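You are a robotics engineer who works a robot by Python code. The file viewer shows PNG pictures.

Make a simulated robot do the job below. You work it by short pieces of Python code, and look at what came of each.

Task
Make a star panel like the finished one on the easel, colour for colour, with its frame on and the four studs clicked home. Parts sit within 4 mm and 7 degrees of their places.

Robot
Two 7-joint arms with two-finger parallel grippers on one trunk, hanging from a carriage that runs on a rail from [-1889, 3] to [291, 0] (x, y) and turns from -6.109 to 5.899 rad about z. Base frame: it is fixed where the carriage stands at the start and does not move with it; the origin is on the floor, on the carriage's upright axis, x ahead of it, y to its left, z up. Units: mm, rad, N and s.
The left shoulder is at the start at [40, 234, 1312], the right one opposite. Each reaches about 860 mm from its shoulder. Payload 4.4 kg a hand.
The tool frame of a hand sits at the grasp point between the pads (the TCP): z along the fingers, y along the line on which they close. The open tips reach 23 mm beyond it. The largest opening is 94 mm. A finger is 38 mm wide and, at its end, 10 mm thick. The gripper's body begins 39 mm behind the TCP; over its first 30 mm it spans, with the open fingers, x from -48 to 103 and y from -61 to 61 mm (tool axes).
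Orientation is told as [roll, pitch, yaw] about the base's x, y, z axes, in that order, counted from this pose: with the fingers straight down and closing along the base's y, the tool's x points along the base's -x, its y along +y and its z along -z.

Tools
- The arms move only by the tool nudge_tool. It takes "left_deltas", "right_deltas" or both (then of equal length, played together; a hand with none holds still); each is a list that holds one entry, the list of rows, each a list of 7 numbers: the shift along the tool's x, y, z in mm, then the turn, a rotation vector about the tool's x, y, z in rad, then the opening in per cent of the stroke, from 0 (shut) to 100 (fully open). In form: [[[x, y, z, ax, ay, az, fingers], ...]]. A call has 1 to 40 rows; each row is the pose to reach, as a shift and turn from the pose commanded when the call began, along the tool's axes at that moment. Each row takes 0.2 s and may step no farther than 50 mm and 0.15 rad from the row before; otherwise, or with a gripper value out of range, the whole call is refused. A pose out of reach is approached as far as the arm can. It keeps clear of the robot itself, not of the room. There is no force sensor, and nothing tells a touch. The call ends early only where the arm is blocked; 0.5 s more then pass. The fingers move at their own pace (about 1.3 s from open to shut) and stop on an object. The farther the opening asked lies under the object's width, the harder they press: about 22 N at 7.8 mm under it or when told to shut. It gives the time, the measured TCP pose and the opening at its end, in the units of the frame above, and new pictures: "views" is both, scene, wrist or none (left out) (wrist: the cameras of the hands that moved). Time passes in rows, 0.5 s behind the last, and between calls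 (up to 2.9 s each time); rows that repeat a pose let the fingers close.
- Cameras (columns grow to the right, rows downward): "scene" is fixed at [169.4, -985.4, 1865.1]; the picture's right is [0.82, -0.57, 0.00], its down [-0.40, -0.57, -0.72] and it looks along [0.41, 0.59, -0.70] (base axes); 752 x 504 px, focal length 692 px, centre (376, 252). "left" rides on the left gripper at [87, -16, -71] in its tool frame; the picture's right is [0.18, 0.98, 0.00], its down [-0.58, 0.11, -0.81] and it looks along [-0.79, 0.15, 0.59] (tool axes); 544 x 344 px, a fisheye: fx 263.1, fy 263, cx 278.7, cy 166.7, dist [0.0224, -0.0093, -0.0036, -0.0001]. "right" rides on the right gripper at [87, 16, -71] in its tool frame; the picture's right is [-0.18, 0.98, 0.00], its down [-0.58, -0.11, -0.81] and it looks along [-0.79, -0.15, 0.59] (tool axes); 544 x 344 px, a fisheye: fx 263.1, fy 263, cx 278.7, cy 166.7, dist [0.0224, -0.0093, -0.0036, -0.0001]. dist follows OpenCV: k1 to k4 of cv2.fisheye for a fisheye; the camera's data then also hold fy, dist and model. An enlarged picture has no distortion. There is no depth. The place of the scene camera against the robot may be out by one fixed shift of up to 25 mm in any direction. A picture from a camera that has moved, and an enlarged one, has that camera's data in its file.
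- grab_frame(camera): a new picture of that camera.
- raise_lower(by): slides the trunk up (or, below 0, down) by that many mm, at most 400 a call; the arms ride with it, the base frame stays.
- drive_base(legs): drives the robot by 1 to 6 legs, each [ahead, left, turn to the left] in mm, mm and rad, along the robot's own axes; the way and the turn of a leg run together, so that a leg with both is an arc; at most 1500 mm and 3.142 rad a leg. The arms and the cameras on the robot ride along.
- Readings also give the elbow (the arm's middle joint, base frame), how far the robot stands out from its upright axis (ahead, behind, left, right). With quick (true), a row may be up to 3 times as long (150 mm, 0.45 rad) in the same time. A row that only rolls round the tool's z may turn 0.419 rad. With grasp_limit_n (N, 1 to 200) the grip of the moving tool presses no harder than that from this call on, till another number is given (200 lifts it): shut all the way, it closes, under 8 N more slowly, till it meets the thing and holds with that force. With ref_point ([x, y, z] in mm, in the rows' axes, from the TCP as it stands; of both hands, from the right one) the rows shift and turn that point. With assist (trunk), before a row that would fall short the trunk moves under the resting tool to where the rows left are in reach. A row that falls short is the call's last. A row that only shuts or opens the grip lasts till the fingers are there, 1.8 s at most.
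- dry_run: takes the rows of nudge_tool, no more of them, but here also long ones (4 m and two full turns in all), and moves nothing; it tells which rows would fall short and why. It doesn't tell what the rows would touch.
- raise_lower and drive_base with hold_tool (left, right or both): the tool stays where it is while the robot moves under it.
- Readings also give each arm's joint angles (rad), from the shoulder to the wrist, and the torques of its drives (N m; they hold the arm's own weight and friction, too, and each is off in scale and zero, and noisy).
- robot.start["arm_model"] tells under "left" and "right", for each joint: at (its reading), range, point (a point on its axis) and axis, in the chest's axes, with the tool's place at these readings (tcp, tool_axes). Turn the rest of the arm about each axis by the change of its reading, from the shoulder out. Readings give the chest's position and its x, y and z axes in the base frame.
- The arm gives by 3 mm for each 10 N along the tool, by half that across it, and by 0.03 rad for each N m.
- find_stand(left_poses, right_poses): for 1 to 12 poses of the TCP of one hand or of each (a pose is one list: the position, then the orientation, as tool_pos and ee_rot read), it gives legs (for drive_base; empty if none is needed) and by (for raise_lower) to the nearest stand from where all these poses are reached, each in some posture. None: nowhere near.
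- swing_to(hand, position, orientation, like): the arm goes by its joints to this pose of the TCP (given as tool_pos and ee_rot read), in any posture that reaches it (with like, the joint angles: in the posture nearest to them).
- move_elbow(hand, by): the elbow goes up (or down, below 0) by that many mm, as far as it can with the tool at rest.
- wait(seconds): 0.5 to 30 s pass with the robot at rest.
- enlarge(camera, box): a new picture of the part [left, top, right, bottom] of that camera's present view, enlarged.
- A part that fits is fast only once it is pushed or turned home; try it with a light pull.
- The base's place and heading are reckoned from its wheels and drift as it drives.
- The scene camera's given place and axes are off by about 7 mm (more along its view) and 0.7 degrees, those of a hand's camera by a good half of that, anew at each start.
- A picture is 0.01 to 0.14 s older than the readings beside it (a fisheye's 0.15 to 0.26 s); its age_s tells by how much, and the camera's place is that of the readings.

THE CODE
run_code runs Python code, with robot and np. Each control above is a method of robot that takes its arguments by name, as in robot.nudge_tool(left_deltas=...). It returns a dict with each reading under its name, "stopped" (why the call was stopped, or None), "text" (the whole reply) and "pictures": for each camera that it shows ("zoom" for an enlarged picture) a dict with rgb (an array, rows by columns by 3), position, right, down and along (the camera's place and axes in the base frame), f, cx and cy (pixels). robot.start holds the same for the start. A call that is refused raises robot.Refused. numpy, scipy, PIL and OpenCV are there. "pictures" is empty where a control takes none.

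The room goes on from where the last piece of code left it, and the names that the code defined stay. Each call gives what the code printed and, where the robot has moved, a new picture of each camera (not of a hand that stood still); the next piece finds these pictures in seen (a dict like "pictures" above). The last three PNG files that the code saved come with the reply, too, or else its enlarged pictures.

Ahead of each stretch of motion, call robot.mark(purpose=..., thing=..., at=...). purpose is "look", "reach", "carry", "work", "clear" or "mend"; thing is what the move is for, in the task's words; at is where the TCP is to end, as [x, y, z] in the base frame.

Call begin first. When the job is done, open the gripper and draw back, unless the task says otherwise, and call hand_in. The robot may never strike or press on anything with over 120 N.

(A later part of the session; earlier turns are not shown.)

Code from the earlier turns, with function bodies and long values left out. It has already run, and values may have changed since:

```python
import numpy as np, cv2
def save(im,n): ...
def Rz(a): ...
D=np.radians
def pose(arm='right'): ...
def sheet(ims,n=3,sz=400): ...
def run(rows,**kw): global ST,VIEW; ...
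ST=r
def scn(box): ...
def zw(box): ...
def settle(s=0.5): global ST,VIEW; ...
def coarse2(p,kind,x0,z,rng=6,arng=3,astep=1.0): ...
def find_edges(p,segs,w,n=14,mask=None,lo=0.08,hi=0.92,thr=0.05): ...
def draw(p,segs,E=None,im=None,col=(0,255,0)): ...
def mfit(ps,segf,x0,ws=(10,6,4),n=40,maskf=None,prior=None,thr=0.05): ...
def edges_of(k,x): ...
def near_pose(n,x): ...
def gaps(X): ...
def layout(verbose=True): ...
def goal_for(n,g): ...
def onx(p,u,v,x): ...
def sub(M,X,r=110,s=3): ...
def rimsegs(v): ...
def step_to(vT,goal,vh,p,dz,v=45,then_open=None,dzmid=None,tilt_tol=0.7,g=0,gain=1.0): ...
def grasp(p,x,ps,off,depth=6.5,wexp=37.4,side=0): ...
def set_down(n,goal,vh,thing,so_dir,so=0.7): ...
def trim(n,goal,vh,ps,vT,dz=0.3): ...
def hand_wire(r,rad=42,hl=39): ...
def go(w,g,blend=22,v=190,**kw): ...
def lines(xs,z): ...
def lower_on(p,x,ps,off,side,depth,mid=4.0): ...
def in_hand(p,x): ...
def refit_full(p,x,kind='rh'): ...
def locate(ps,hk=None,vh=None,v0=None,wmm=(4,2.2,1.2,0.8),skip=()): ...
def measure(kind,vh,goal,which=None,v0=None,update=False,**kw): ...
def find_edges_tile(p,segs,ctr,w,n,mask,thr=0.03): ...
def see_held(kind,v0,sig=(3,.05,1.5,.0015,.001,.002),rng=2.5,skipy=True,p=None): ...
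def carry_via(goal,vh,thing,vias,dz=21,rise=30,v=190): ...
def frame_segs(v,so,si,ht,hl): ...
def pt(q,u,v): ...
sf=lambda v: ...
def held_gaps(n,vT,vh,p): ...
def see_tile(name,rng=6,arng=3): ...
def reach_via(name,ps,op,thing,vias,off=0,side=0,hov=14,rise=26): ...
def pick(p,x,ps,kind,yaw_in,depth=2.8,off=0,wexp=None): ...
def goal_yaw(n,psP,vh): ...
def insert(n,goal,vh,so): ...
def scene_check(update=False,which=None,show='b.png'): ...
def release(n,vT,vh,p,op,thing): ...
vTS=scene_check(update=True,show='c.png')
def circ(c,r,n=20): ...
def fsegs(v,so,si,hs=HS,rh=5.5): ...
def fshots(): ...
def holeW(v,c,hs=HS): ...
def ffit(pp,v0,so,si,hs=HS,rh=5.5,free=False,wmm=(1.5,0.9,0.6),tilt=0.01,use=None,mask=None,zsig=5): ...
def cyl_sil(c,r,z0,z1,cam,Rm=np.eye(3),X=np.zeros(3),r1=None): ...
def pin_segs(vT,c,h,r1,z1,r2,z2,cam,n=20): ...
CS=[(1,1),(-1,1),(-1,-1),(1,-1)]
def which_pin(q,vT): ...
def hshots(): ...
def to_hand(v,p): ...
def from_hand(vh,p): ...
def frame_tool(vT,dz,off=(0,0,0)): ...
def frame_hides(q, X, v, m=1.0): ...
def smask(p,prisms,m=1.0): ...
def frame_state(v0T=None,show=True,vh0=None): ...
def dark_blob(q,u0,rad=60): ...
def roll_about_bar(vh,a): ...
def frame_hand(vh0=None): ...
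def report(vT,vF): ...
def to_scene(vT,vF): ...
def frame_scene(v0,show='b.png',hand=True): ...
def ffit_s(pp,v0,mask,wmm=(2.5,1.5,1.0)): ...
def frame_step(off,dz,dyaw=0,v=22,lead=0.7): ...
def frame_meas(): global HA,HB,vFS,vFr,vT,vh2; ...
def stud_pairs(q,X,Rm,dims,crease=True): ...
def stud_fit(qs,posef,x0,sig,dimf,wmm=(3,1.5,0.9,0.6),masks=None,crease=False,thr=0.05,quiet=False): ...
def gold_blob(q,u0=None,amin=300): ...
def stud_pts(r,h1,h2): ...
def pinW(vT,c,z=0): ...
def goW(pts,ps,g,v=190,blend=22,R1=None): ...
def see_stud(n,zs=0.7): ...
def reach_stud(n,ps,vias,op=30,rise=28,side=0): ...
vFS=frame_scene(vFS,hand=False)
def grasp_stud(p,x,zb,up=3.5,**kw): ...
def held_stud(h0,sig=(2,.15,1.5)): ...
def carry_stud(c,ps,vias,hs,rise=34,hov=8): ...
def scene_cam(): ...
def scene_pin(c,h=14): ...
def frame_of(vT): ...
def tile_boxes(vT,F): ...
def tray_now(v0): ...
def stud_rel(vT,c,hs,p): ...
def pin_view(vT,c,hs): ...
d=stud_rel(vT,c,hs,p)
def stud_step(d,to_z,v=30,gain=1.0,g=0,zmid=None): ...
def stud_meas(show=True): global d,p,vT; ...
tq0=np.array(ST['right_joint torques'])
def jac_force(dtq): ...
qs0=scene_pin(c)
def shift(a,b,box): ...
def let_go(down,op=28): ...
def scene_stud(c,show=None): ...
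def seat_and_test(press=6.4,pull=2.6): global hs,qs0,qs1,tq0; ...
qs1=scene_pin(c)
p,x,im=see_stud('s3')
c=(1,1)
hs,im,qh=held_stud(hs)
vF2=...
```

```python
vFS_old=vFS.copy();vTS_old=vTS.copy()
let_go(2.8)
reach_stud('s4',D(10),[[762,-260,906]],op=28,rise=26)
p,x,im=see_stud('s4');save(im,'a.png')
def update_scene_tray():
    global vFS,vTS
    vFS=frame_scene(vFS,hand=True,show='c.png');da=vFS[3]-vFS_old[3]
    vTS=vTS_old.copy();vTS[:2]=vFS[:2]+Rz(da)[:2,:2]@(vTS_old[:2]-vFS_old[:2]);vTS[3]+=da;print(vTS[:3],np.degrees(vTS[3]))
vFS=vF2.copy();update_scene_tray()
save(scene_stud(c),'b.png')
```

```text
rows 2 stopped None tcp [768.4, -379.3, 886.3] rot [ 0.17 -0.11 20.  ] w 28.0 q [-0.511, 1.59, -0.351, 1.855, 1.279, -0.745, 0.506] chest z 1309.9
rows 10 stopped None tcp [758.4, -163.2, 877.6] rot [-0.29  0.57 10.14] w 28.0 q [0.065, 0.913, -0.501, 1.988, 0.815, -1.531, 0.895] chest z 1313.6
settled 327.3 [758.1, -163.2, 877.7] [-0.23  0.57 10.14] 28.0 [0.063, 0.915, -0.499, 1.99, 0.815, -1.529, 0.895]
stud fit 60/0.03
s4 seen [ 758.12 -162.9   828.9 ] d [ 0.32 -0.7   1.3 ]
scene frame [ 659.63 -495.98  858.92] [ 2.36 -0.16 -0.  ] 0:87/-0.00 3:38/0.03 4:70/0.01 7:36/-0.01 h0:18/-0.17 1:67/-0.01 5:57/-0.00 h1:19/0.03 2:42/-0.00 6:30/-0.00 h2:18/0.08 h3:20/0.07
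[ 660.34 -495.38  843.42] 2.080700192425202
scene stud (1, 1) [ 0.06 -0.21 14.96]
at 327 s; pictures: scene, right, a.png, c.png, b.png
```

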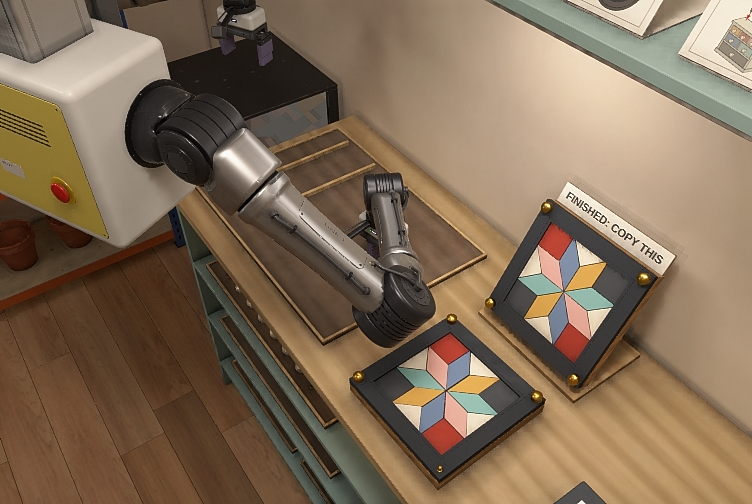

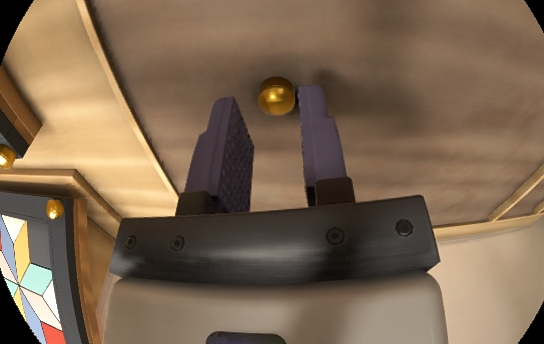

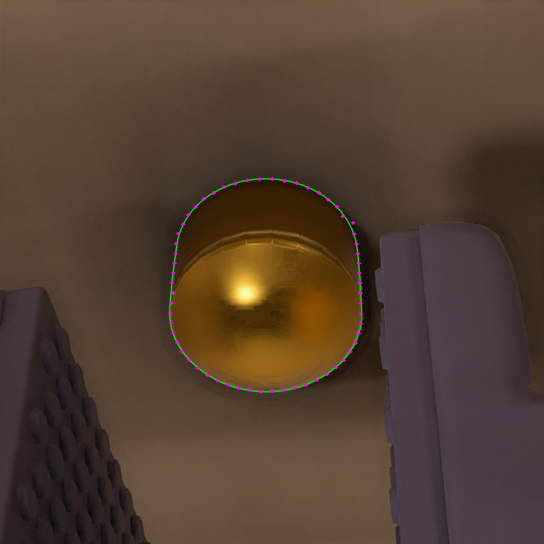

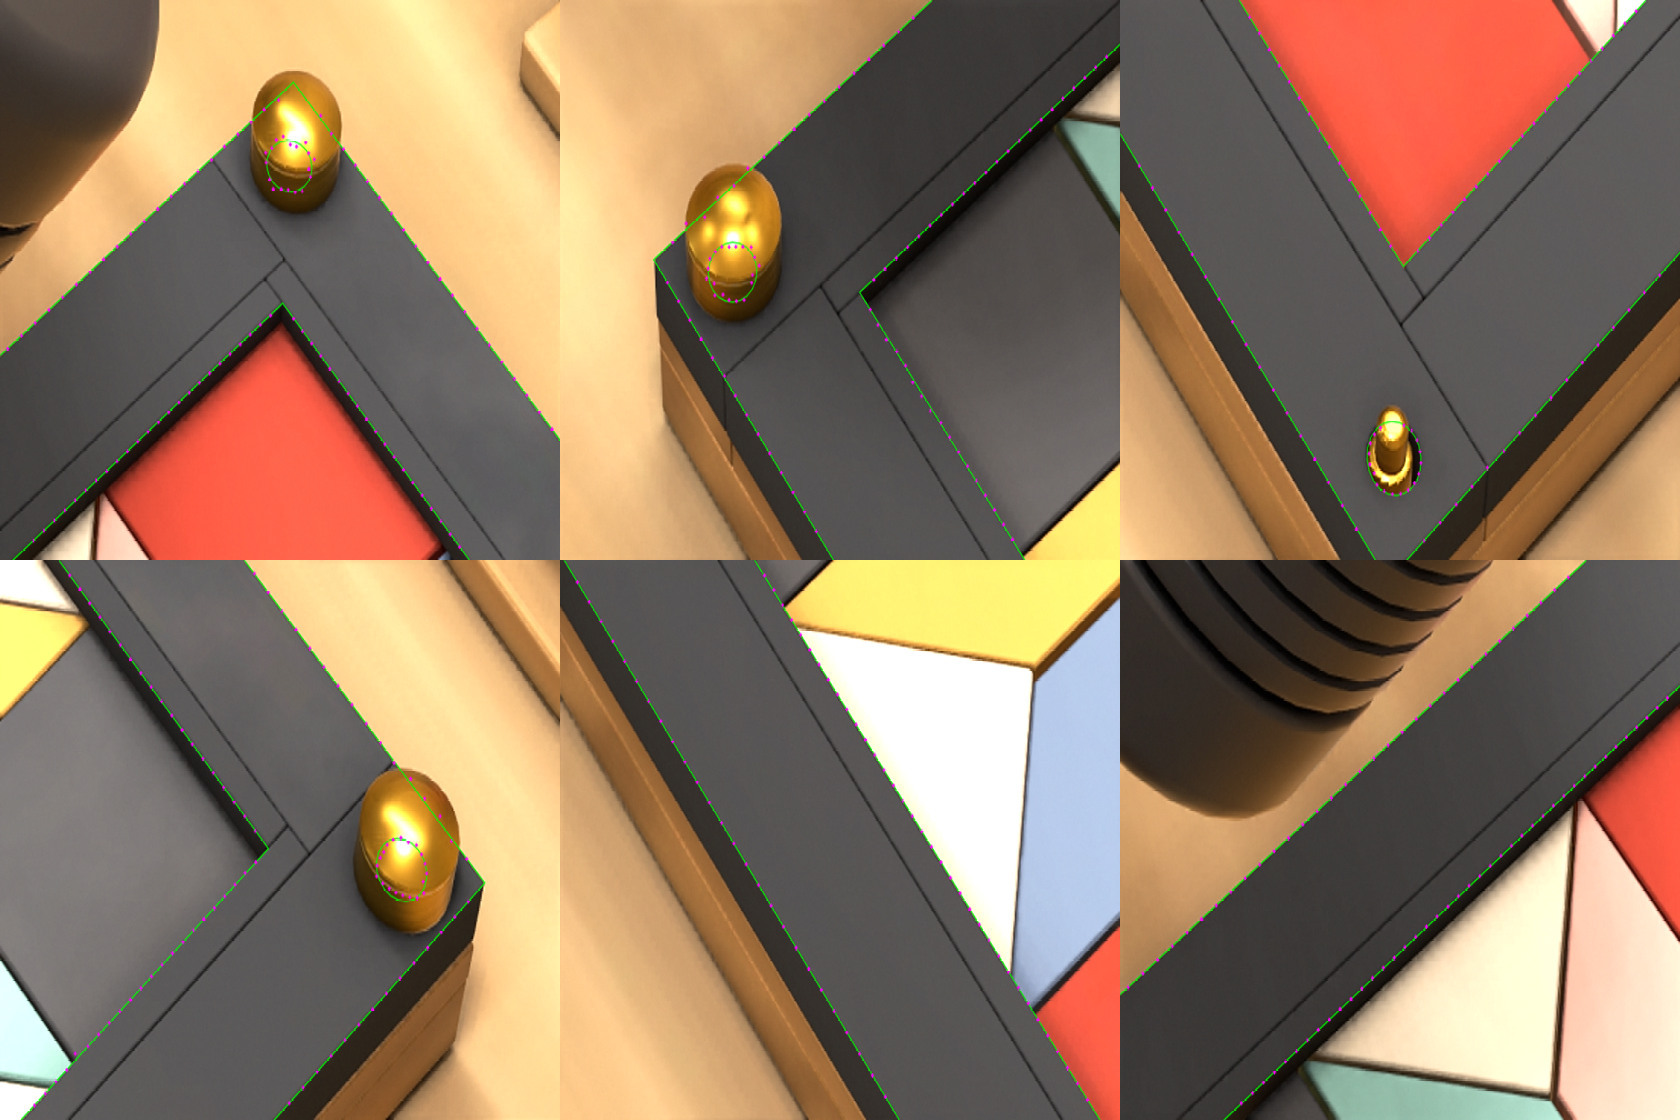

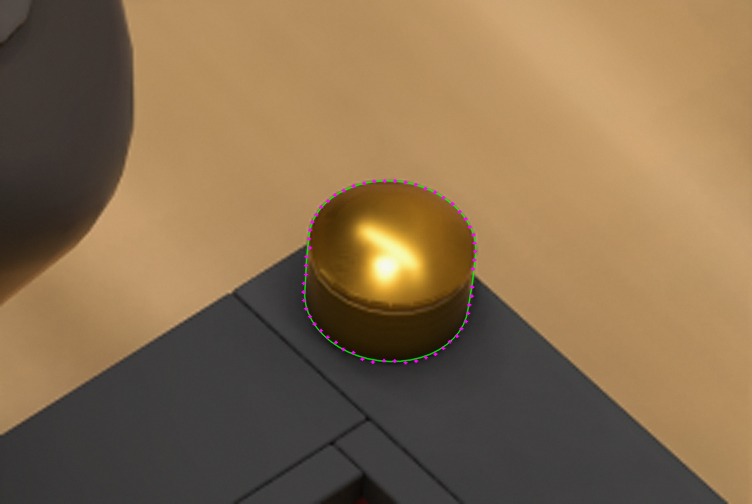

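```python
grasp_stud(p,x,828.5,up=4.2)
hs,im,qh=held_stud([0,0,-28.3]);save(im,'b.png')
c=(-1,-1);vT=np.array([659.7,-494.2,845.3,D(2.2),D(-0.06),D(0.03)])
carry_stud(c,D(26),[[725,-245,910],[610,-490,915]],hs,rise=32,hov=9.5)
hs,im,qh=held_stud(hs);save(im,'b.png');stud_meas()
```

```text
rows 5 stopped None tcp [758.7, -163.4, 856.4] rot [-0.23  0.57 10.26] w 18.8 q [0.058, 0.89, -0.518, 1.941, 0.787, -1.494, 0.874] chest z 1313.6
settled 329.8 [758.7, -163.3, 856.4] [-0.23  0.57 10.26] 18.8 [0.058, 0.89, -0.518, 1.941, 0.787, -1.494, 0.874]
stud fit 34/0.01
held stud [  0.9   -0.03 -28.72]
rows 20 stopped None tcp [551.1, -606.6, 902.0] rot [ 0.06 -0.23 25.67] w 18.8 q [0.443, 1.878, -2.042, 1.749, 0.119, 0.101, 1.309] chest z 1313.2
settled 334.7 [551.0, -606.7, 902.2] [-0.06 -0.23 25.67] 18.8 [0.442, 1.878, -2.04, 1.749, 0.119, 0.099, 1.311]
stud fit 34/0.02
held stud [  0.96   0.02 -28.66]
loc [ 661.48 -492.62  844.69] 2.28 rh4:22/0.03 rh3:24/0.03 sq1:9/0.06 sq2:8/0.00 tr2:19/0.01 rh5:4/0.03 tr3:2/0.16
stud off pin [-3.38  1.01] base above frame 15.00 tilt [-0.19 -0.13]
torques [-3.66, 19.74, 0.06, -1.9, 0.0, 0.05, 0.11]
at 335 s; pictures: scene, right, b.png, a.png
```

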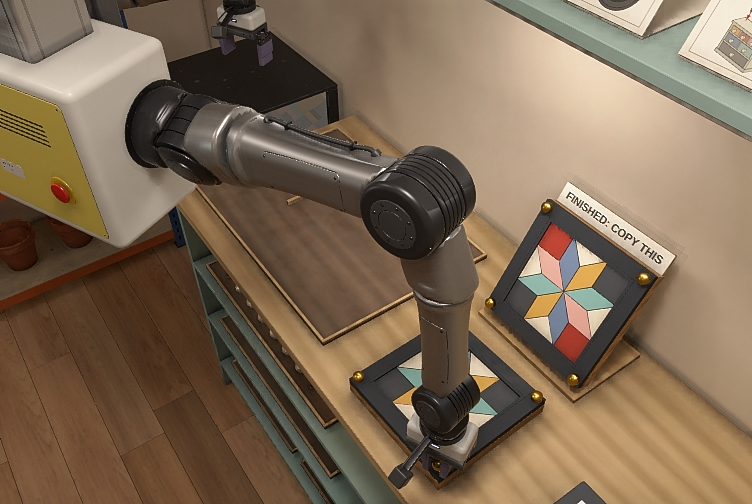

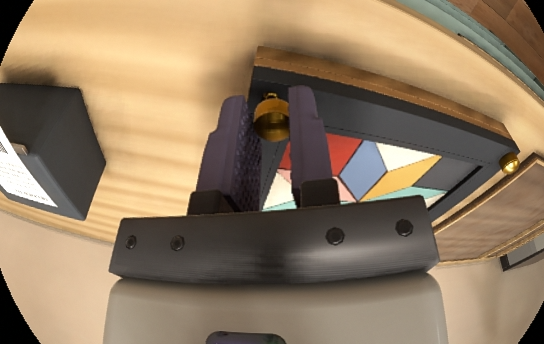

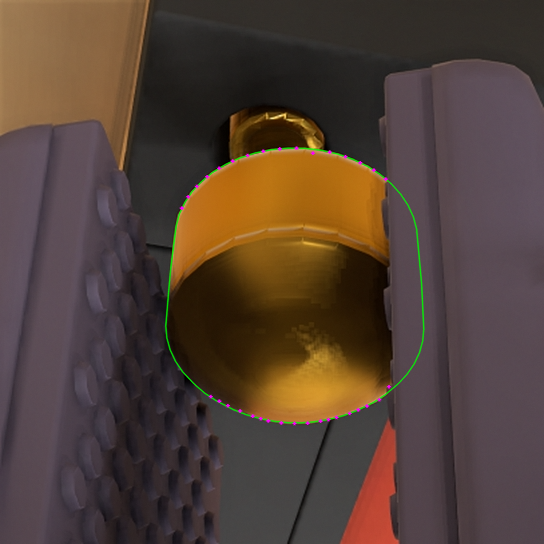

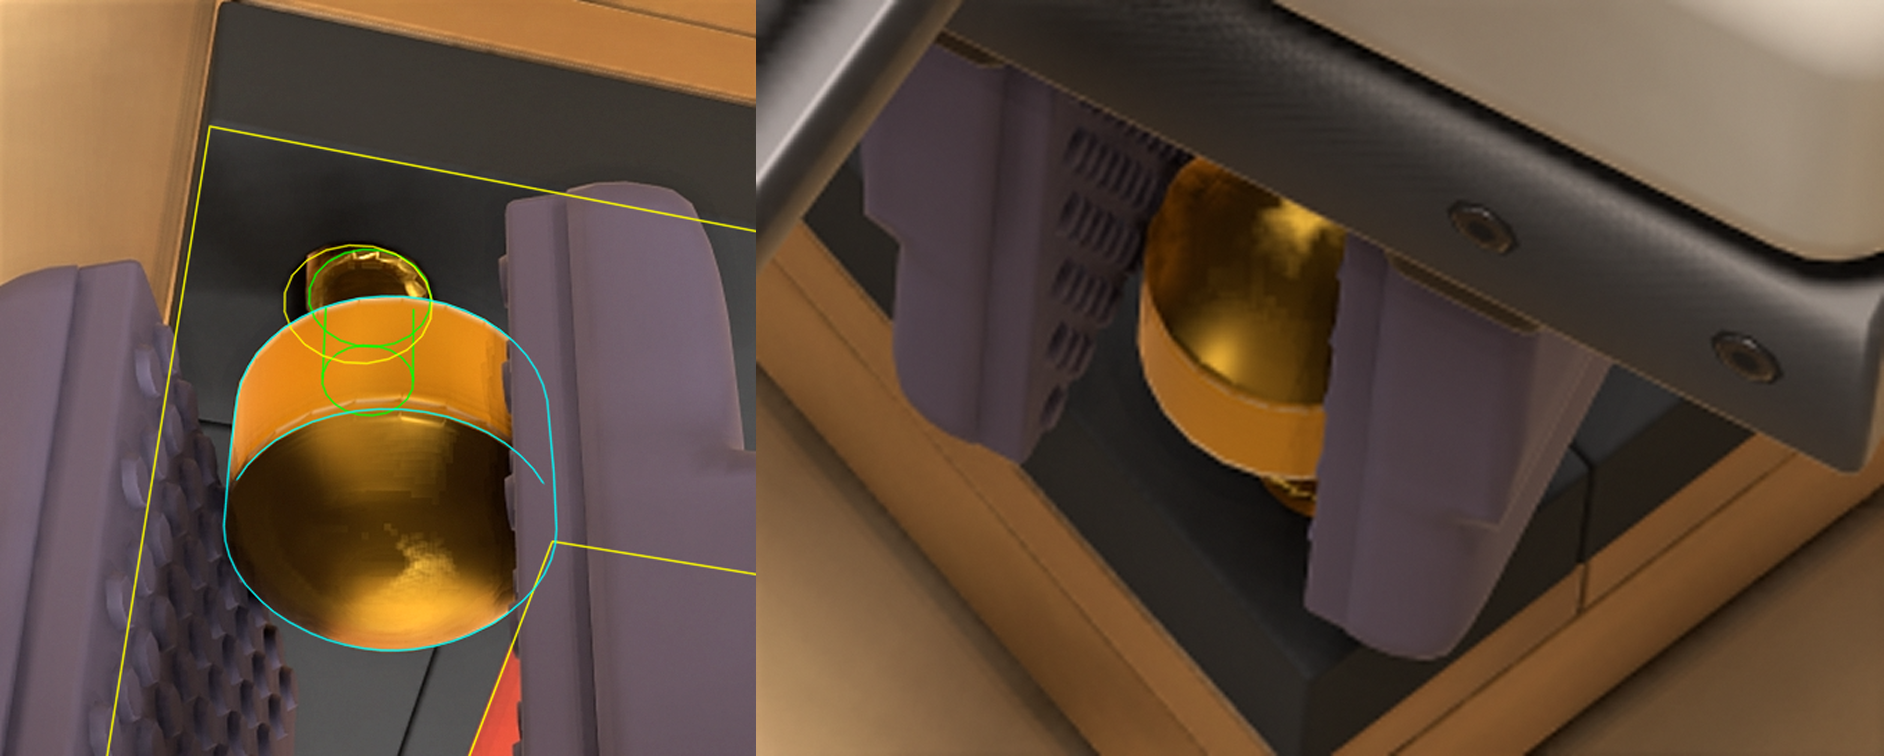

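```python
stud_step(d+[0.15,0.1,0],9.9,v=30,gain=0.9,zmid=12.8);stud_meas()
```

```text
rows 3 stopped None tcp [552.9, -608.8, 898.1] rot [-0.06 -0.23 25.67] w 18.8 q [0.449, 1.866, -2.046, 1.733, 0.122, 0.103, 1.311] chest z 1313.2
settled 336.2 [552.9, -608.8, 898.2] [-0.06 -0.23 25.67] 18.8 [0.447, 1.866, -2.046, 1.733, 0.122, 0.103, 1.311]
loc [ 661.2  -492.47  844.76] 2.29 rh4:19/0.04 rh3:31/0.04 sq1:15/0.05 sq2:8/0.01 tr2:22/0.01
stud off pin [-1.34 -0.51] base above frame 10.70 tilt [-0.2  -0.15]
torques [-3.26, 19.5, -0.49, -2.04, -0.03, 0.02, 0.1]
at 336 s; pictures: scene, right, a.png
```

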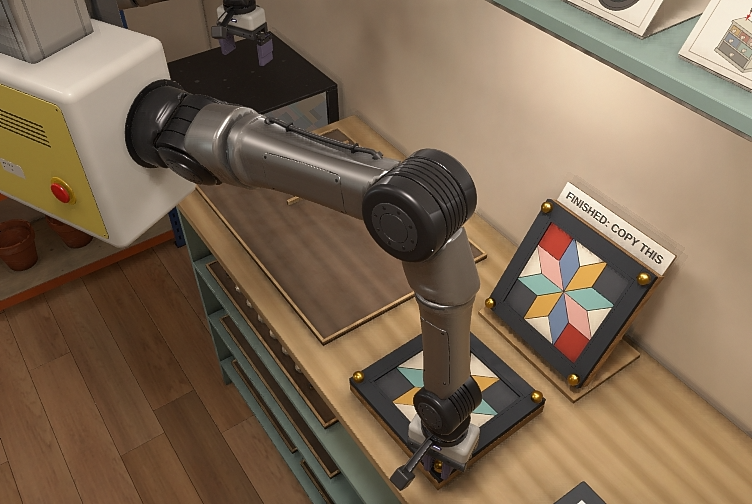

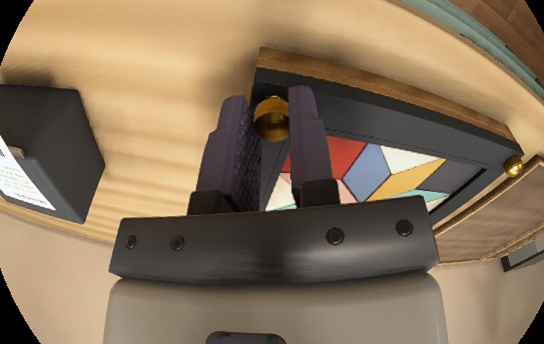

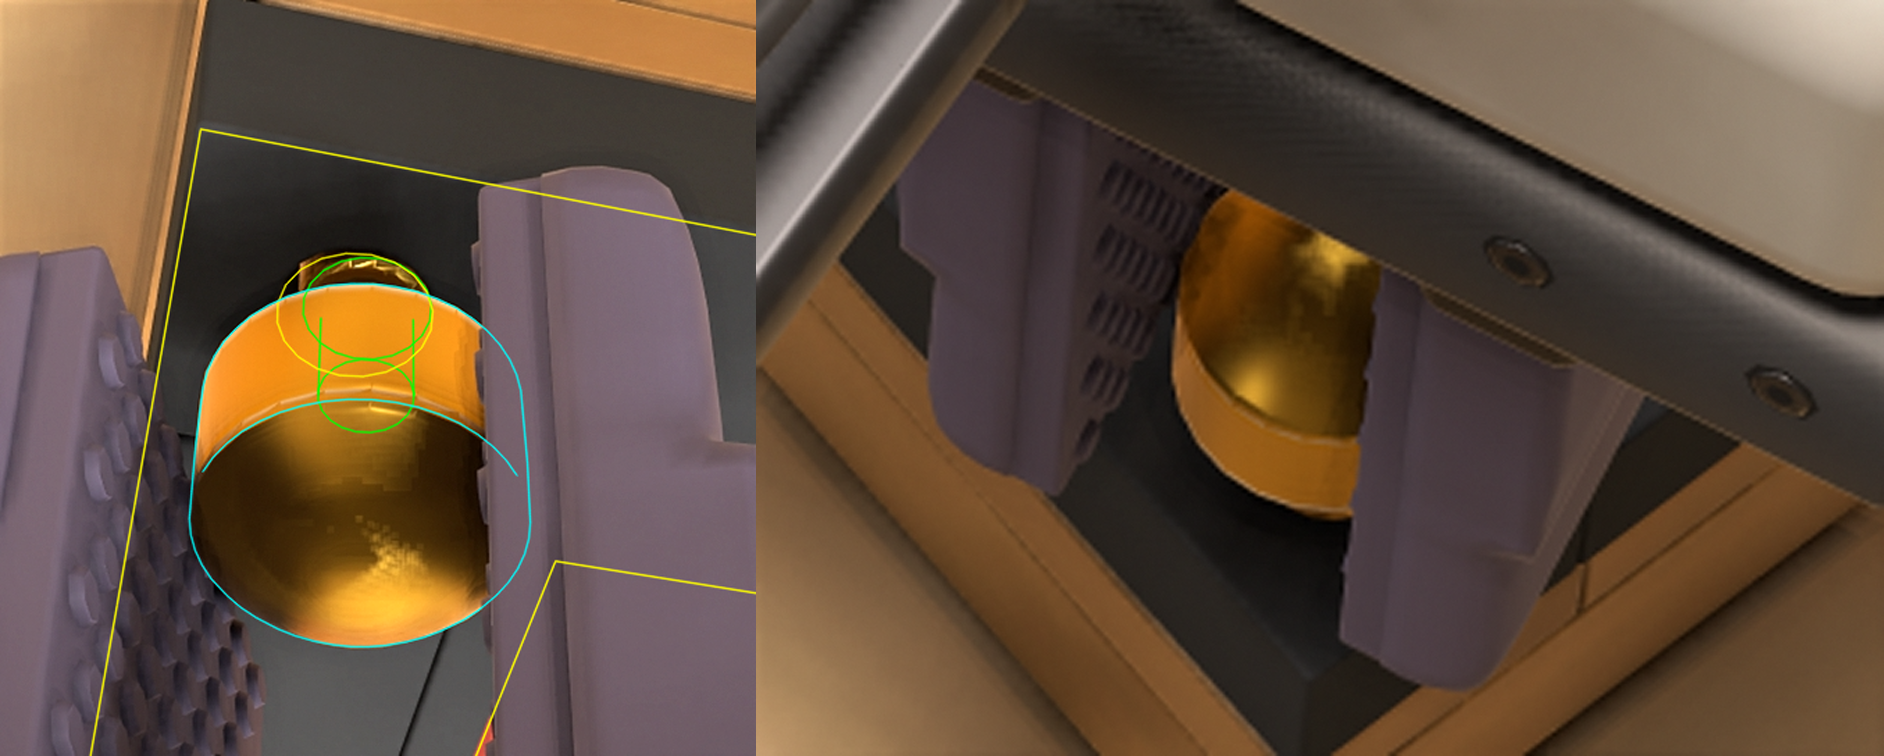

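```python
d=np.r_[np.array([-1.1,-0.25])*0.95/0.55,d[2]]
if seat_and_test(pull=3.2):
    vF2=frame_scene(vFS,hand=True,show='c.png');report(vTS,vF2);print('before',);report(vTS,vFS)
```

```text
rows 6 stopped None tcp [552.2, -609.0, 888.3] rot [-0.11 -0.06 25.44] w 18.8 q [0.476, 1.841, -2.075, 1.717, 0.133, 0.094, 1.304] chest z 1313.2
settled 338.1 [552.2, -609.0, 888.3] [ 0.   -0.06 25.44] 18.8 [0.476, 1.841, -2.075, 1.716, 0.133, 0.094, 1.304]
loc [ 661.66 -493.16  844.51] 2.29 rh4:15/0.05 rh3:11/0.04 sq1:3/0.06 sq2:8/0.01 tr2:18/0.02
stud off pin [-1.34 -0.34] base above frame 1.09 tilt [-0.1   0.02]
torques [-1.69, 17.66, 1.08, -1.32, 0.01, 0.25, 0.1]
stud fit 34/0.02
held stud [  1.01   0.01 -28.73]
rows 4 stopped None tcp [552.5, -608.4, 886.1] rot [ 0.11 -0.29 25.5 ] w 19.3 q [0.501, 1.836, -2.098, 1.71, 0.14, 0.096, 1.297] chest z 1313.3
settled 339.4 [552.5, -608.4, 886.0] [ 0.11 -0.29 25.5 ] 18.9 [0.501, 1.836, -2.096, 1.71, 0.14, 0.096, 1.297]
stud fit 34/0.04
held stud [  0.86  -0.02 -26.04]
loc [ 661.25 -493.09  845.22] 2.25 rh4:15/0.05 rh3:8/0.06 sq1:2/0.04 sq2:8/0.01 tr2:14/0.01
stud off pin [-1.04 -0.34] base above frame 0.82 tilt [-0.19 -0.23]
torques [-2.28, 14.2, 0.28, -2.52, 0.03, -0.41, 0.14]
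PRESS force [ -0.68  -4.63 -14.09]
rows 3 stopped None tcp [552.6, -608.4, 886.1] rot [ 0.11 -0.17 25.5 ] w 18.9 q [0.485, 1.836, -2.084, 1.709, 0.138, 0.099, 1.299] chest z 1312.9
settled 340.7 [552.6, -608.4, 886.1] [ 0.11 -0.17 25.5 ] 18.9 [0.487, 1.836, -2.086, 1.707, 0.138, 0.099, 1.299]
loc [ 661.32 -493.21  845.36] 2.23 rh4:15/0.05 rh3:11/0.05 sq1:4/0.05 sq2:7/0.01 tr2:17/0.01
stud off pin [-1.01 -0.31] base above frame 0.74 tilt [-0.1  -0.18]
torques [-2.33, 20.4, 0.59, -2.47, -0.01, 0.1, 0.07]
stud fit 34/0.03
held stud [  0.87  -0.04 -26.09]
PULL force [-0.23 -1.75  5.33] stud rose against tiles -0.07
scene frame [ 659.57 -496.01  859.05] [ 2.41 -0.2   0.16] h0:7/-0.11 0:20/0.04 1:6/0.03 4:28/-0.02 5:17/-0.01 h1:19/0.08 h2:16/-0.00 2:6/0.04 3:11/0.05 6:14/-0.00 7:16/-0.04 h3:20/0.11
 hole (1, 1) off [-1.48 -0.01] bottom above rim 2.12
 hole (-1, 1) off [-1.47 -1.3 ] bottom above rim 2.78
 hole (-1, -1) off [-0.19 -1.3 ] bottom above rim 3.13
 hole (1, -1) off [-0.19 -0.01] bottom above rim 2.47
before
 hole (1, 1) off [-1.28 -0.07] bottom above rim 2.38
 hole (-1, 1) off [-1.28 -1.16] bottom above rim 2.40
 hole (-1, -1) off [-0.19 -1.16] bottom above rim 2.61
 hole (1, -1) off [-0.19 -0.07] bottom above rim 2.59
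at 341 s; pictures: scene, right, a.png, b.png, c.png
```

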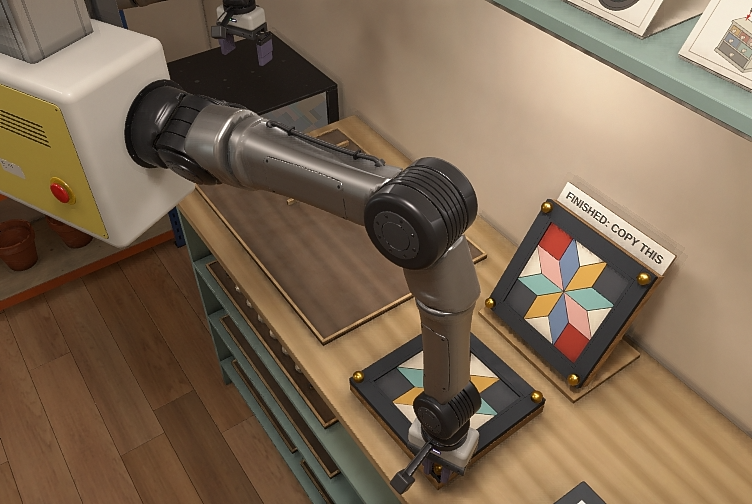

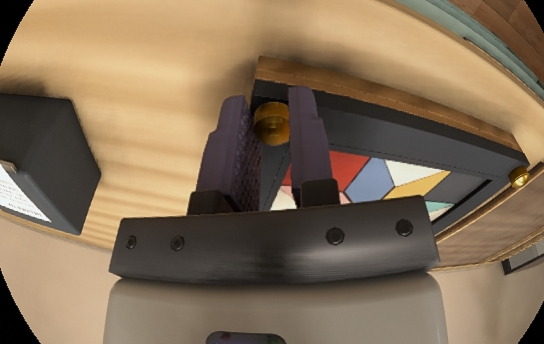

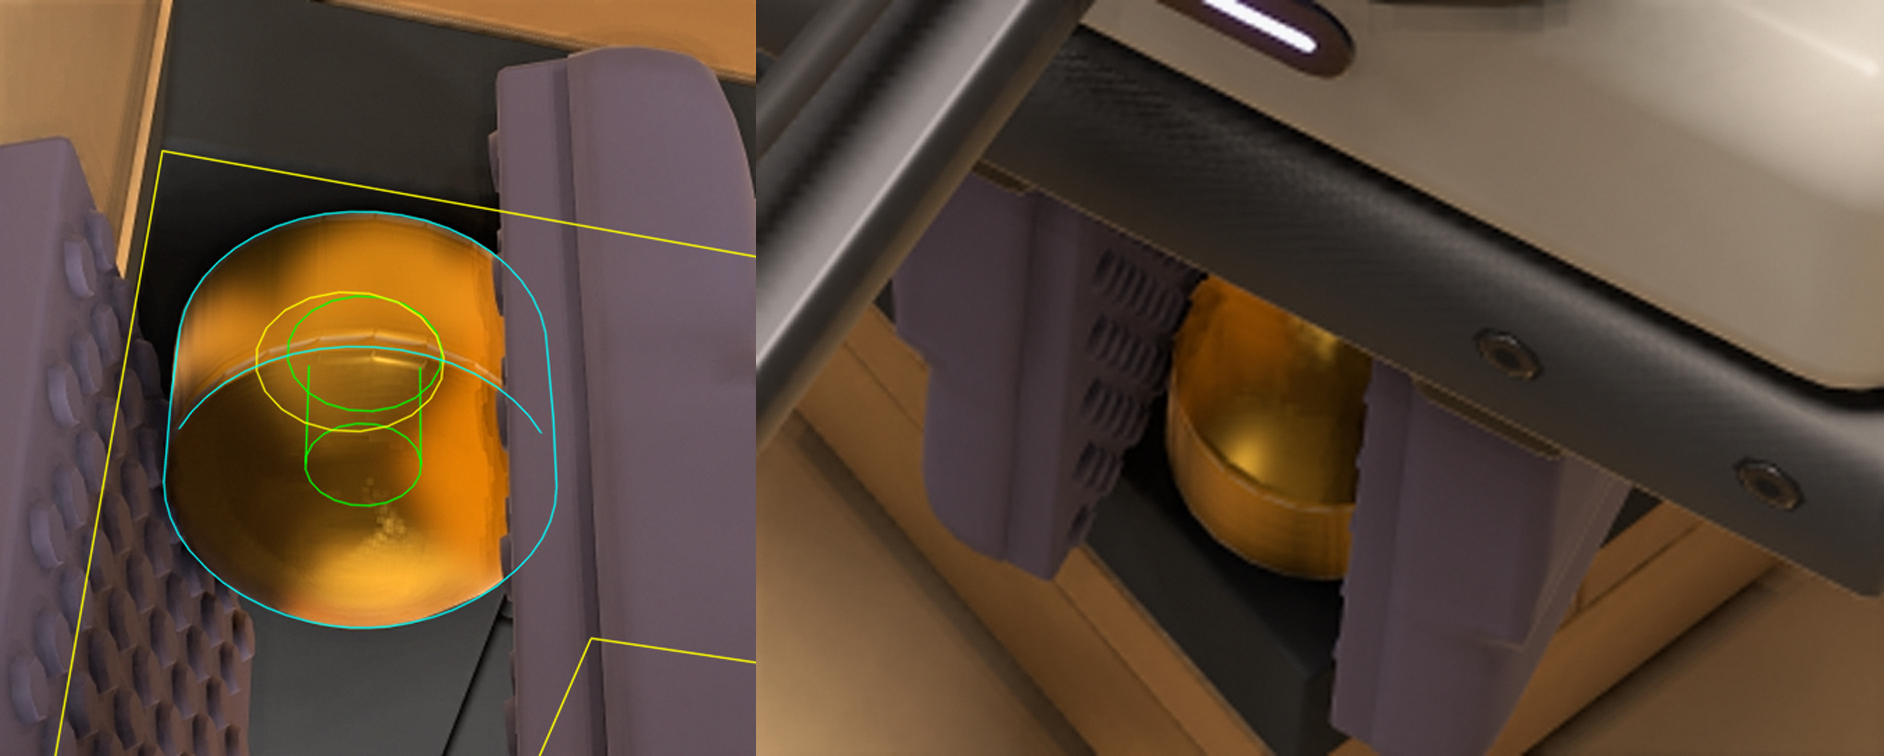

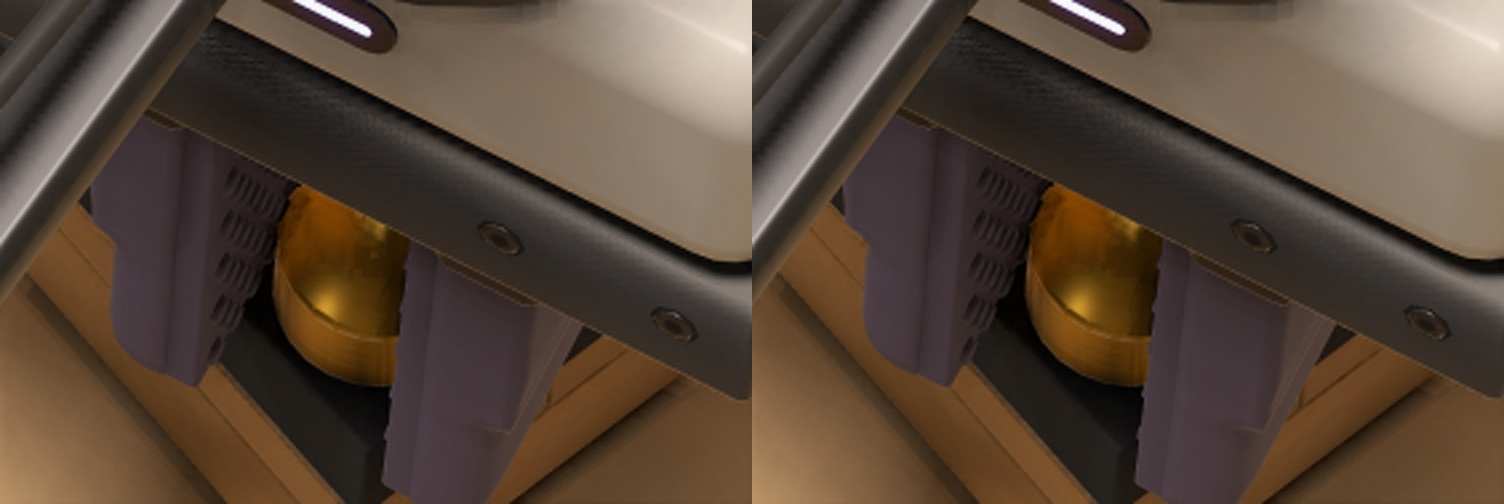

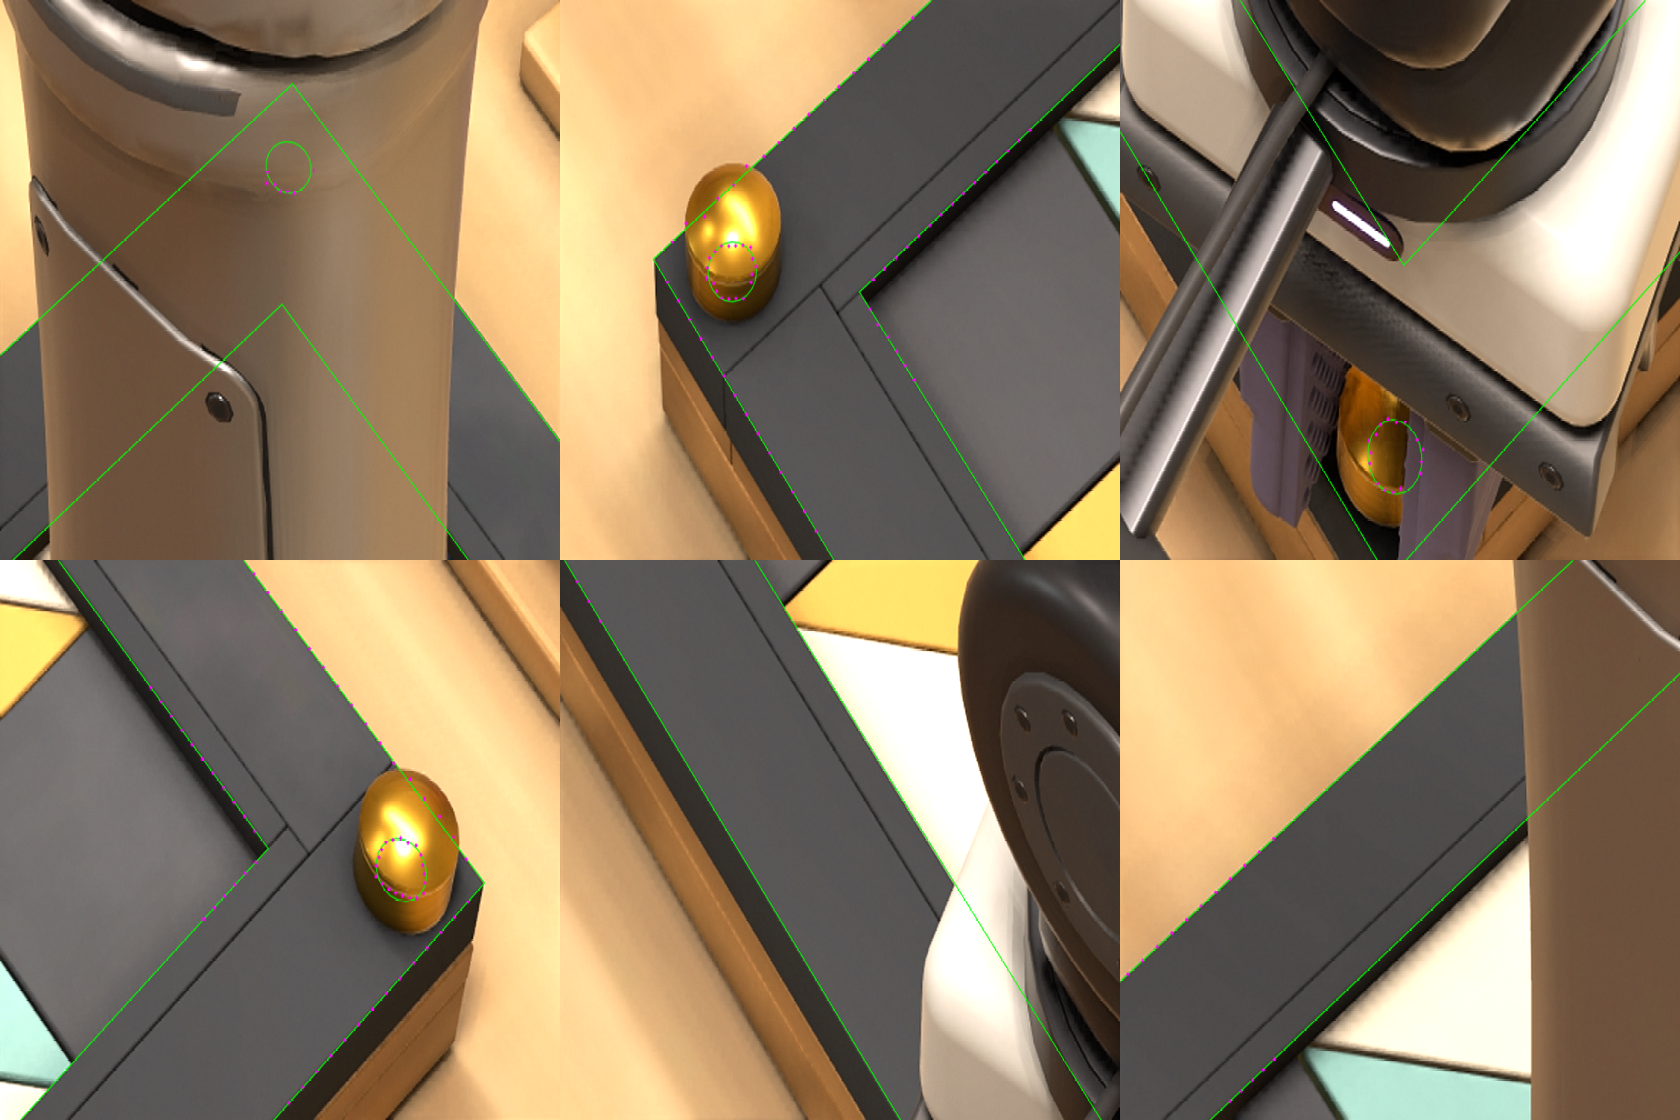

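```python
BX=dict(stud=(280,240,380,385),finger=(115,260,220,385),frame_edge=(250,380,370,470),tray=(40,260,110,330),tray2=(560,350,640,440))
for nm,bx in BX.items(): print(nm,shift(qs0,qs1,bx))
qa=zw([225,45,330,150])
run([[0,0,-0.7,0,0,0,0],[0,0,-1.5,0,0,0,0]]);settle()
stud_meas(False);h3,im,_=held_stud(hs);qs1=scene_pin(c);qb=zw([225,45,330,150]);print('PULL force',jac_force(np.array(ST['right_joint torques'])-tq0))
for nm,bx in BX.items(): print(nm,shift(qs0,qs1,bx))
save(np.concatenate([qs0['rgb'],qs1['rgb']],1),'b.png');save(np.concatenate([qa['rgb'],qb['rgb']],1),'a.png')
```

```text
stud [ 0.53 -0.07]
finger [ 0.43 -0.08]
frame_edge [0.55 0.03]
tray [1.22 0.72]
tray2 [ 0.33 -0.12]
rows 2 stopped None tcp [552.9, -608.8, 889.1] rot [-0.06  0.11 25.55] w 18.9 q [0.468, 1.838, -2.066, 1.712, 0.136, 0.098, 1.304] chest z 1313.2
settled 341.9 [552.9, -608.8, 889.1] [-0.06  0.   25.55] 18.9 [0.468, 1.838, -2.068, 1.712, 0.136, 0.098, 1.304]
loc [ 662.04 -492.51  846.31] 2.23 rh4:17/0.05 rh3:16/0.04 sq1:4/0.04 sq2:8/0.02 tr2:19/0.02
stud off pin [-1.51 -0.9 ] base above frame 2.01 tilt [-0.03 -0.03]
torques [-1.81, 21.12, 0.96, -1.92, 0.0, 0.42, 0.09]
stud fit 34/0.03
held stud [  0.92  -0.08 -26.14]
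PULL force [0.27 0.15 9.11]
stud [  5.5  -11.87]
finger [  5.07 -11.38]
frame_edge [  4.8 -11.8]
tray [ 7.47 -3.88]
tray2 [ 3.63 -7.64]
at 342 s; pictures: scene, b.png, a.png
```

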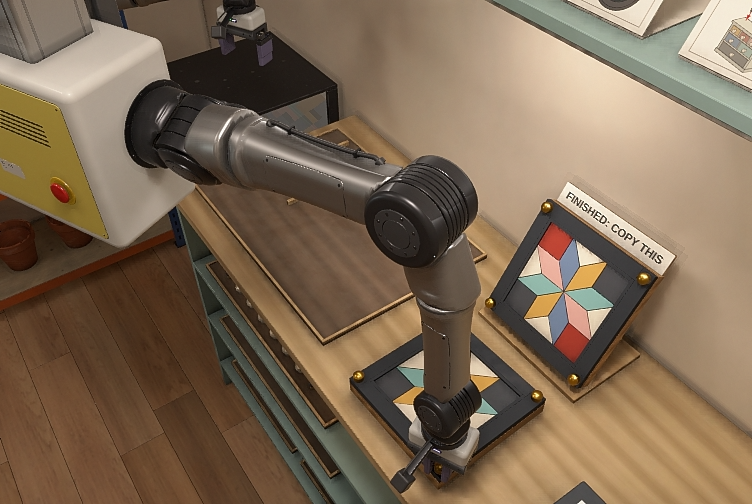

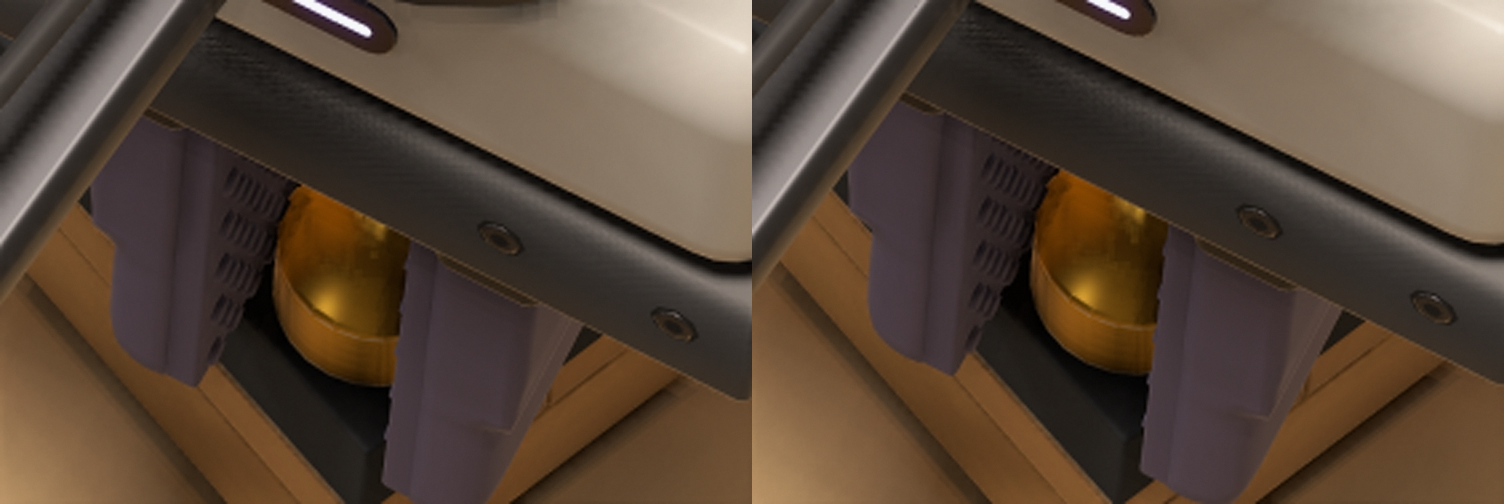

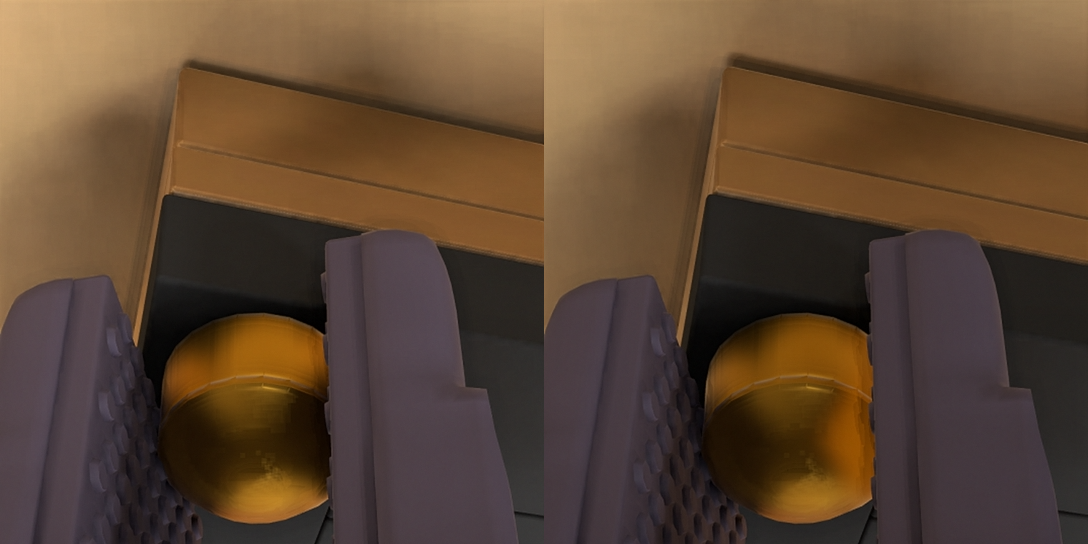

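```python
let_go(4.0,op=34)
P,R=pose();robot.mark(purpose="clear",thing="star panel",at=[670.,-715.,1010.])
go([(P+[0,0,55],R),(np.array([590,-645,990.]),R),(np.array([670,-715,1010.]),R)],g=[(0,34),(0.25,94)],v=170,blend=40);settle()
q=scn([340,305,555,492]);save(cv2.resize(q['rgb'],None,fx=1.7,fy=1.7,interpolation=cv2.INTER_CUBIC),'a.png')
update_scene_tray()
save(sheet([scene_stud(c_) for c_ in CS],2,700),'b.png')
```

```text
rows 2 stopped None tcp [554.5, -608.3, 887.1] rot [ 0.34 -0.46 25.5 ] w 33.8 q [0.501, 1.836, -2.094, 1.705, 0.141, 0.105, 1.293] chest z 1313.2
rows 10 stopped None tcp [668.9, -713.9, 1008.3] rot [ 0.11 -0.23 25.84] w 94.1 q [0.007, 1.943, -1.574, 1.323, 0.002, 0.621, 1.562] chest z 1311.7
settled 345.8 [668.5, -714.0, 1009.9] [ 0.06 -0.23 25.84] 94.1 [0.009, 1.946, -1.574, 1.326, 0.002, 0.62, 1.562]
scene frame [ 660.18 -495.94  858.37] [ 2.49 -0.11 -0.04] 0:88/0.00 3:19/0.00 4:69/-0.01 7:20/-0.01 h0:17/0.00 1:67/0.01 5:58/-0.01 h1:19/-0.05 2:20/-0.01 6:16/-0.01 h2:17/-0.01 h3:14/-0.19
[ 660.89 -495.34  843.42] 2.2108493643059326
scene stud (1, 1) [ 0.2  -0.07 14.39]
scene stud (-1, 1) [ 0.01 -0.03 14.39]
scene stud (-1, -1) [ 0.02 -0.13 14.38]
scene stud (1, -1) [ 0.01 -0.5  15.91]
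at 346 s; pictures: scene, right, a.png, c.png, b.png
```

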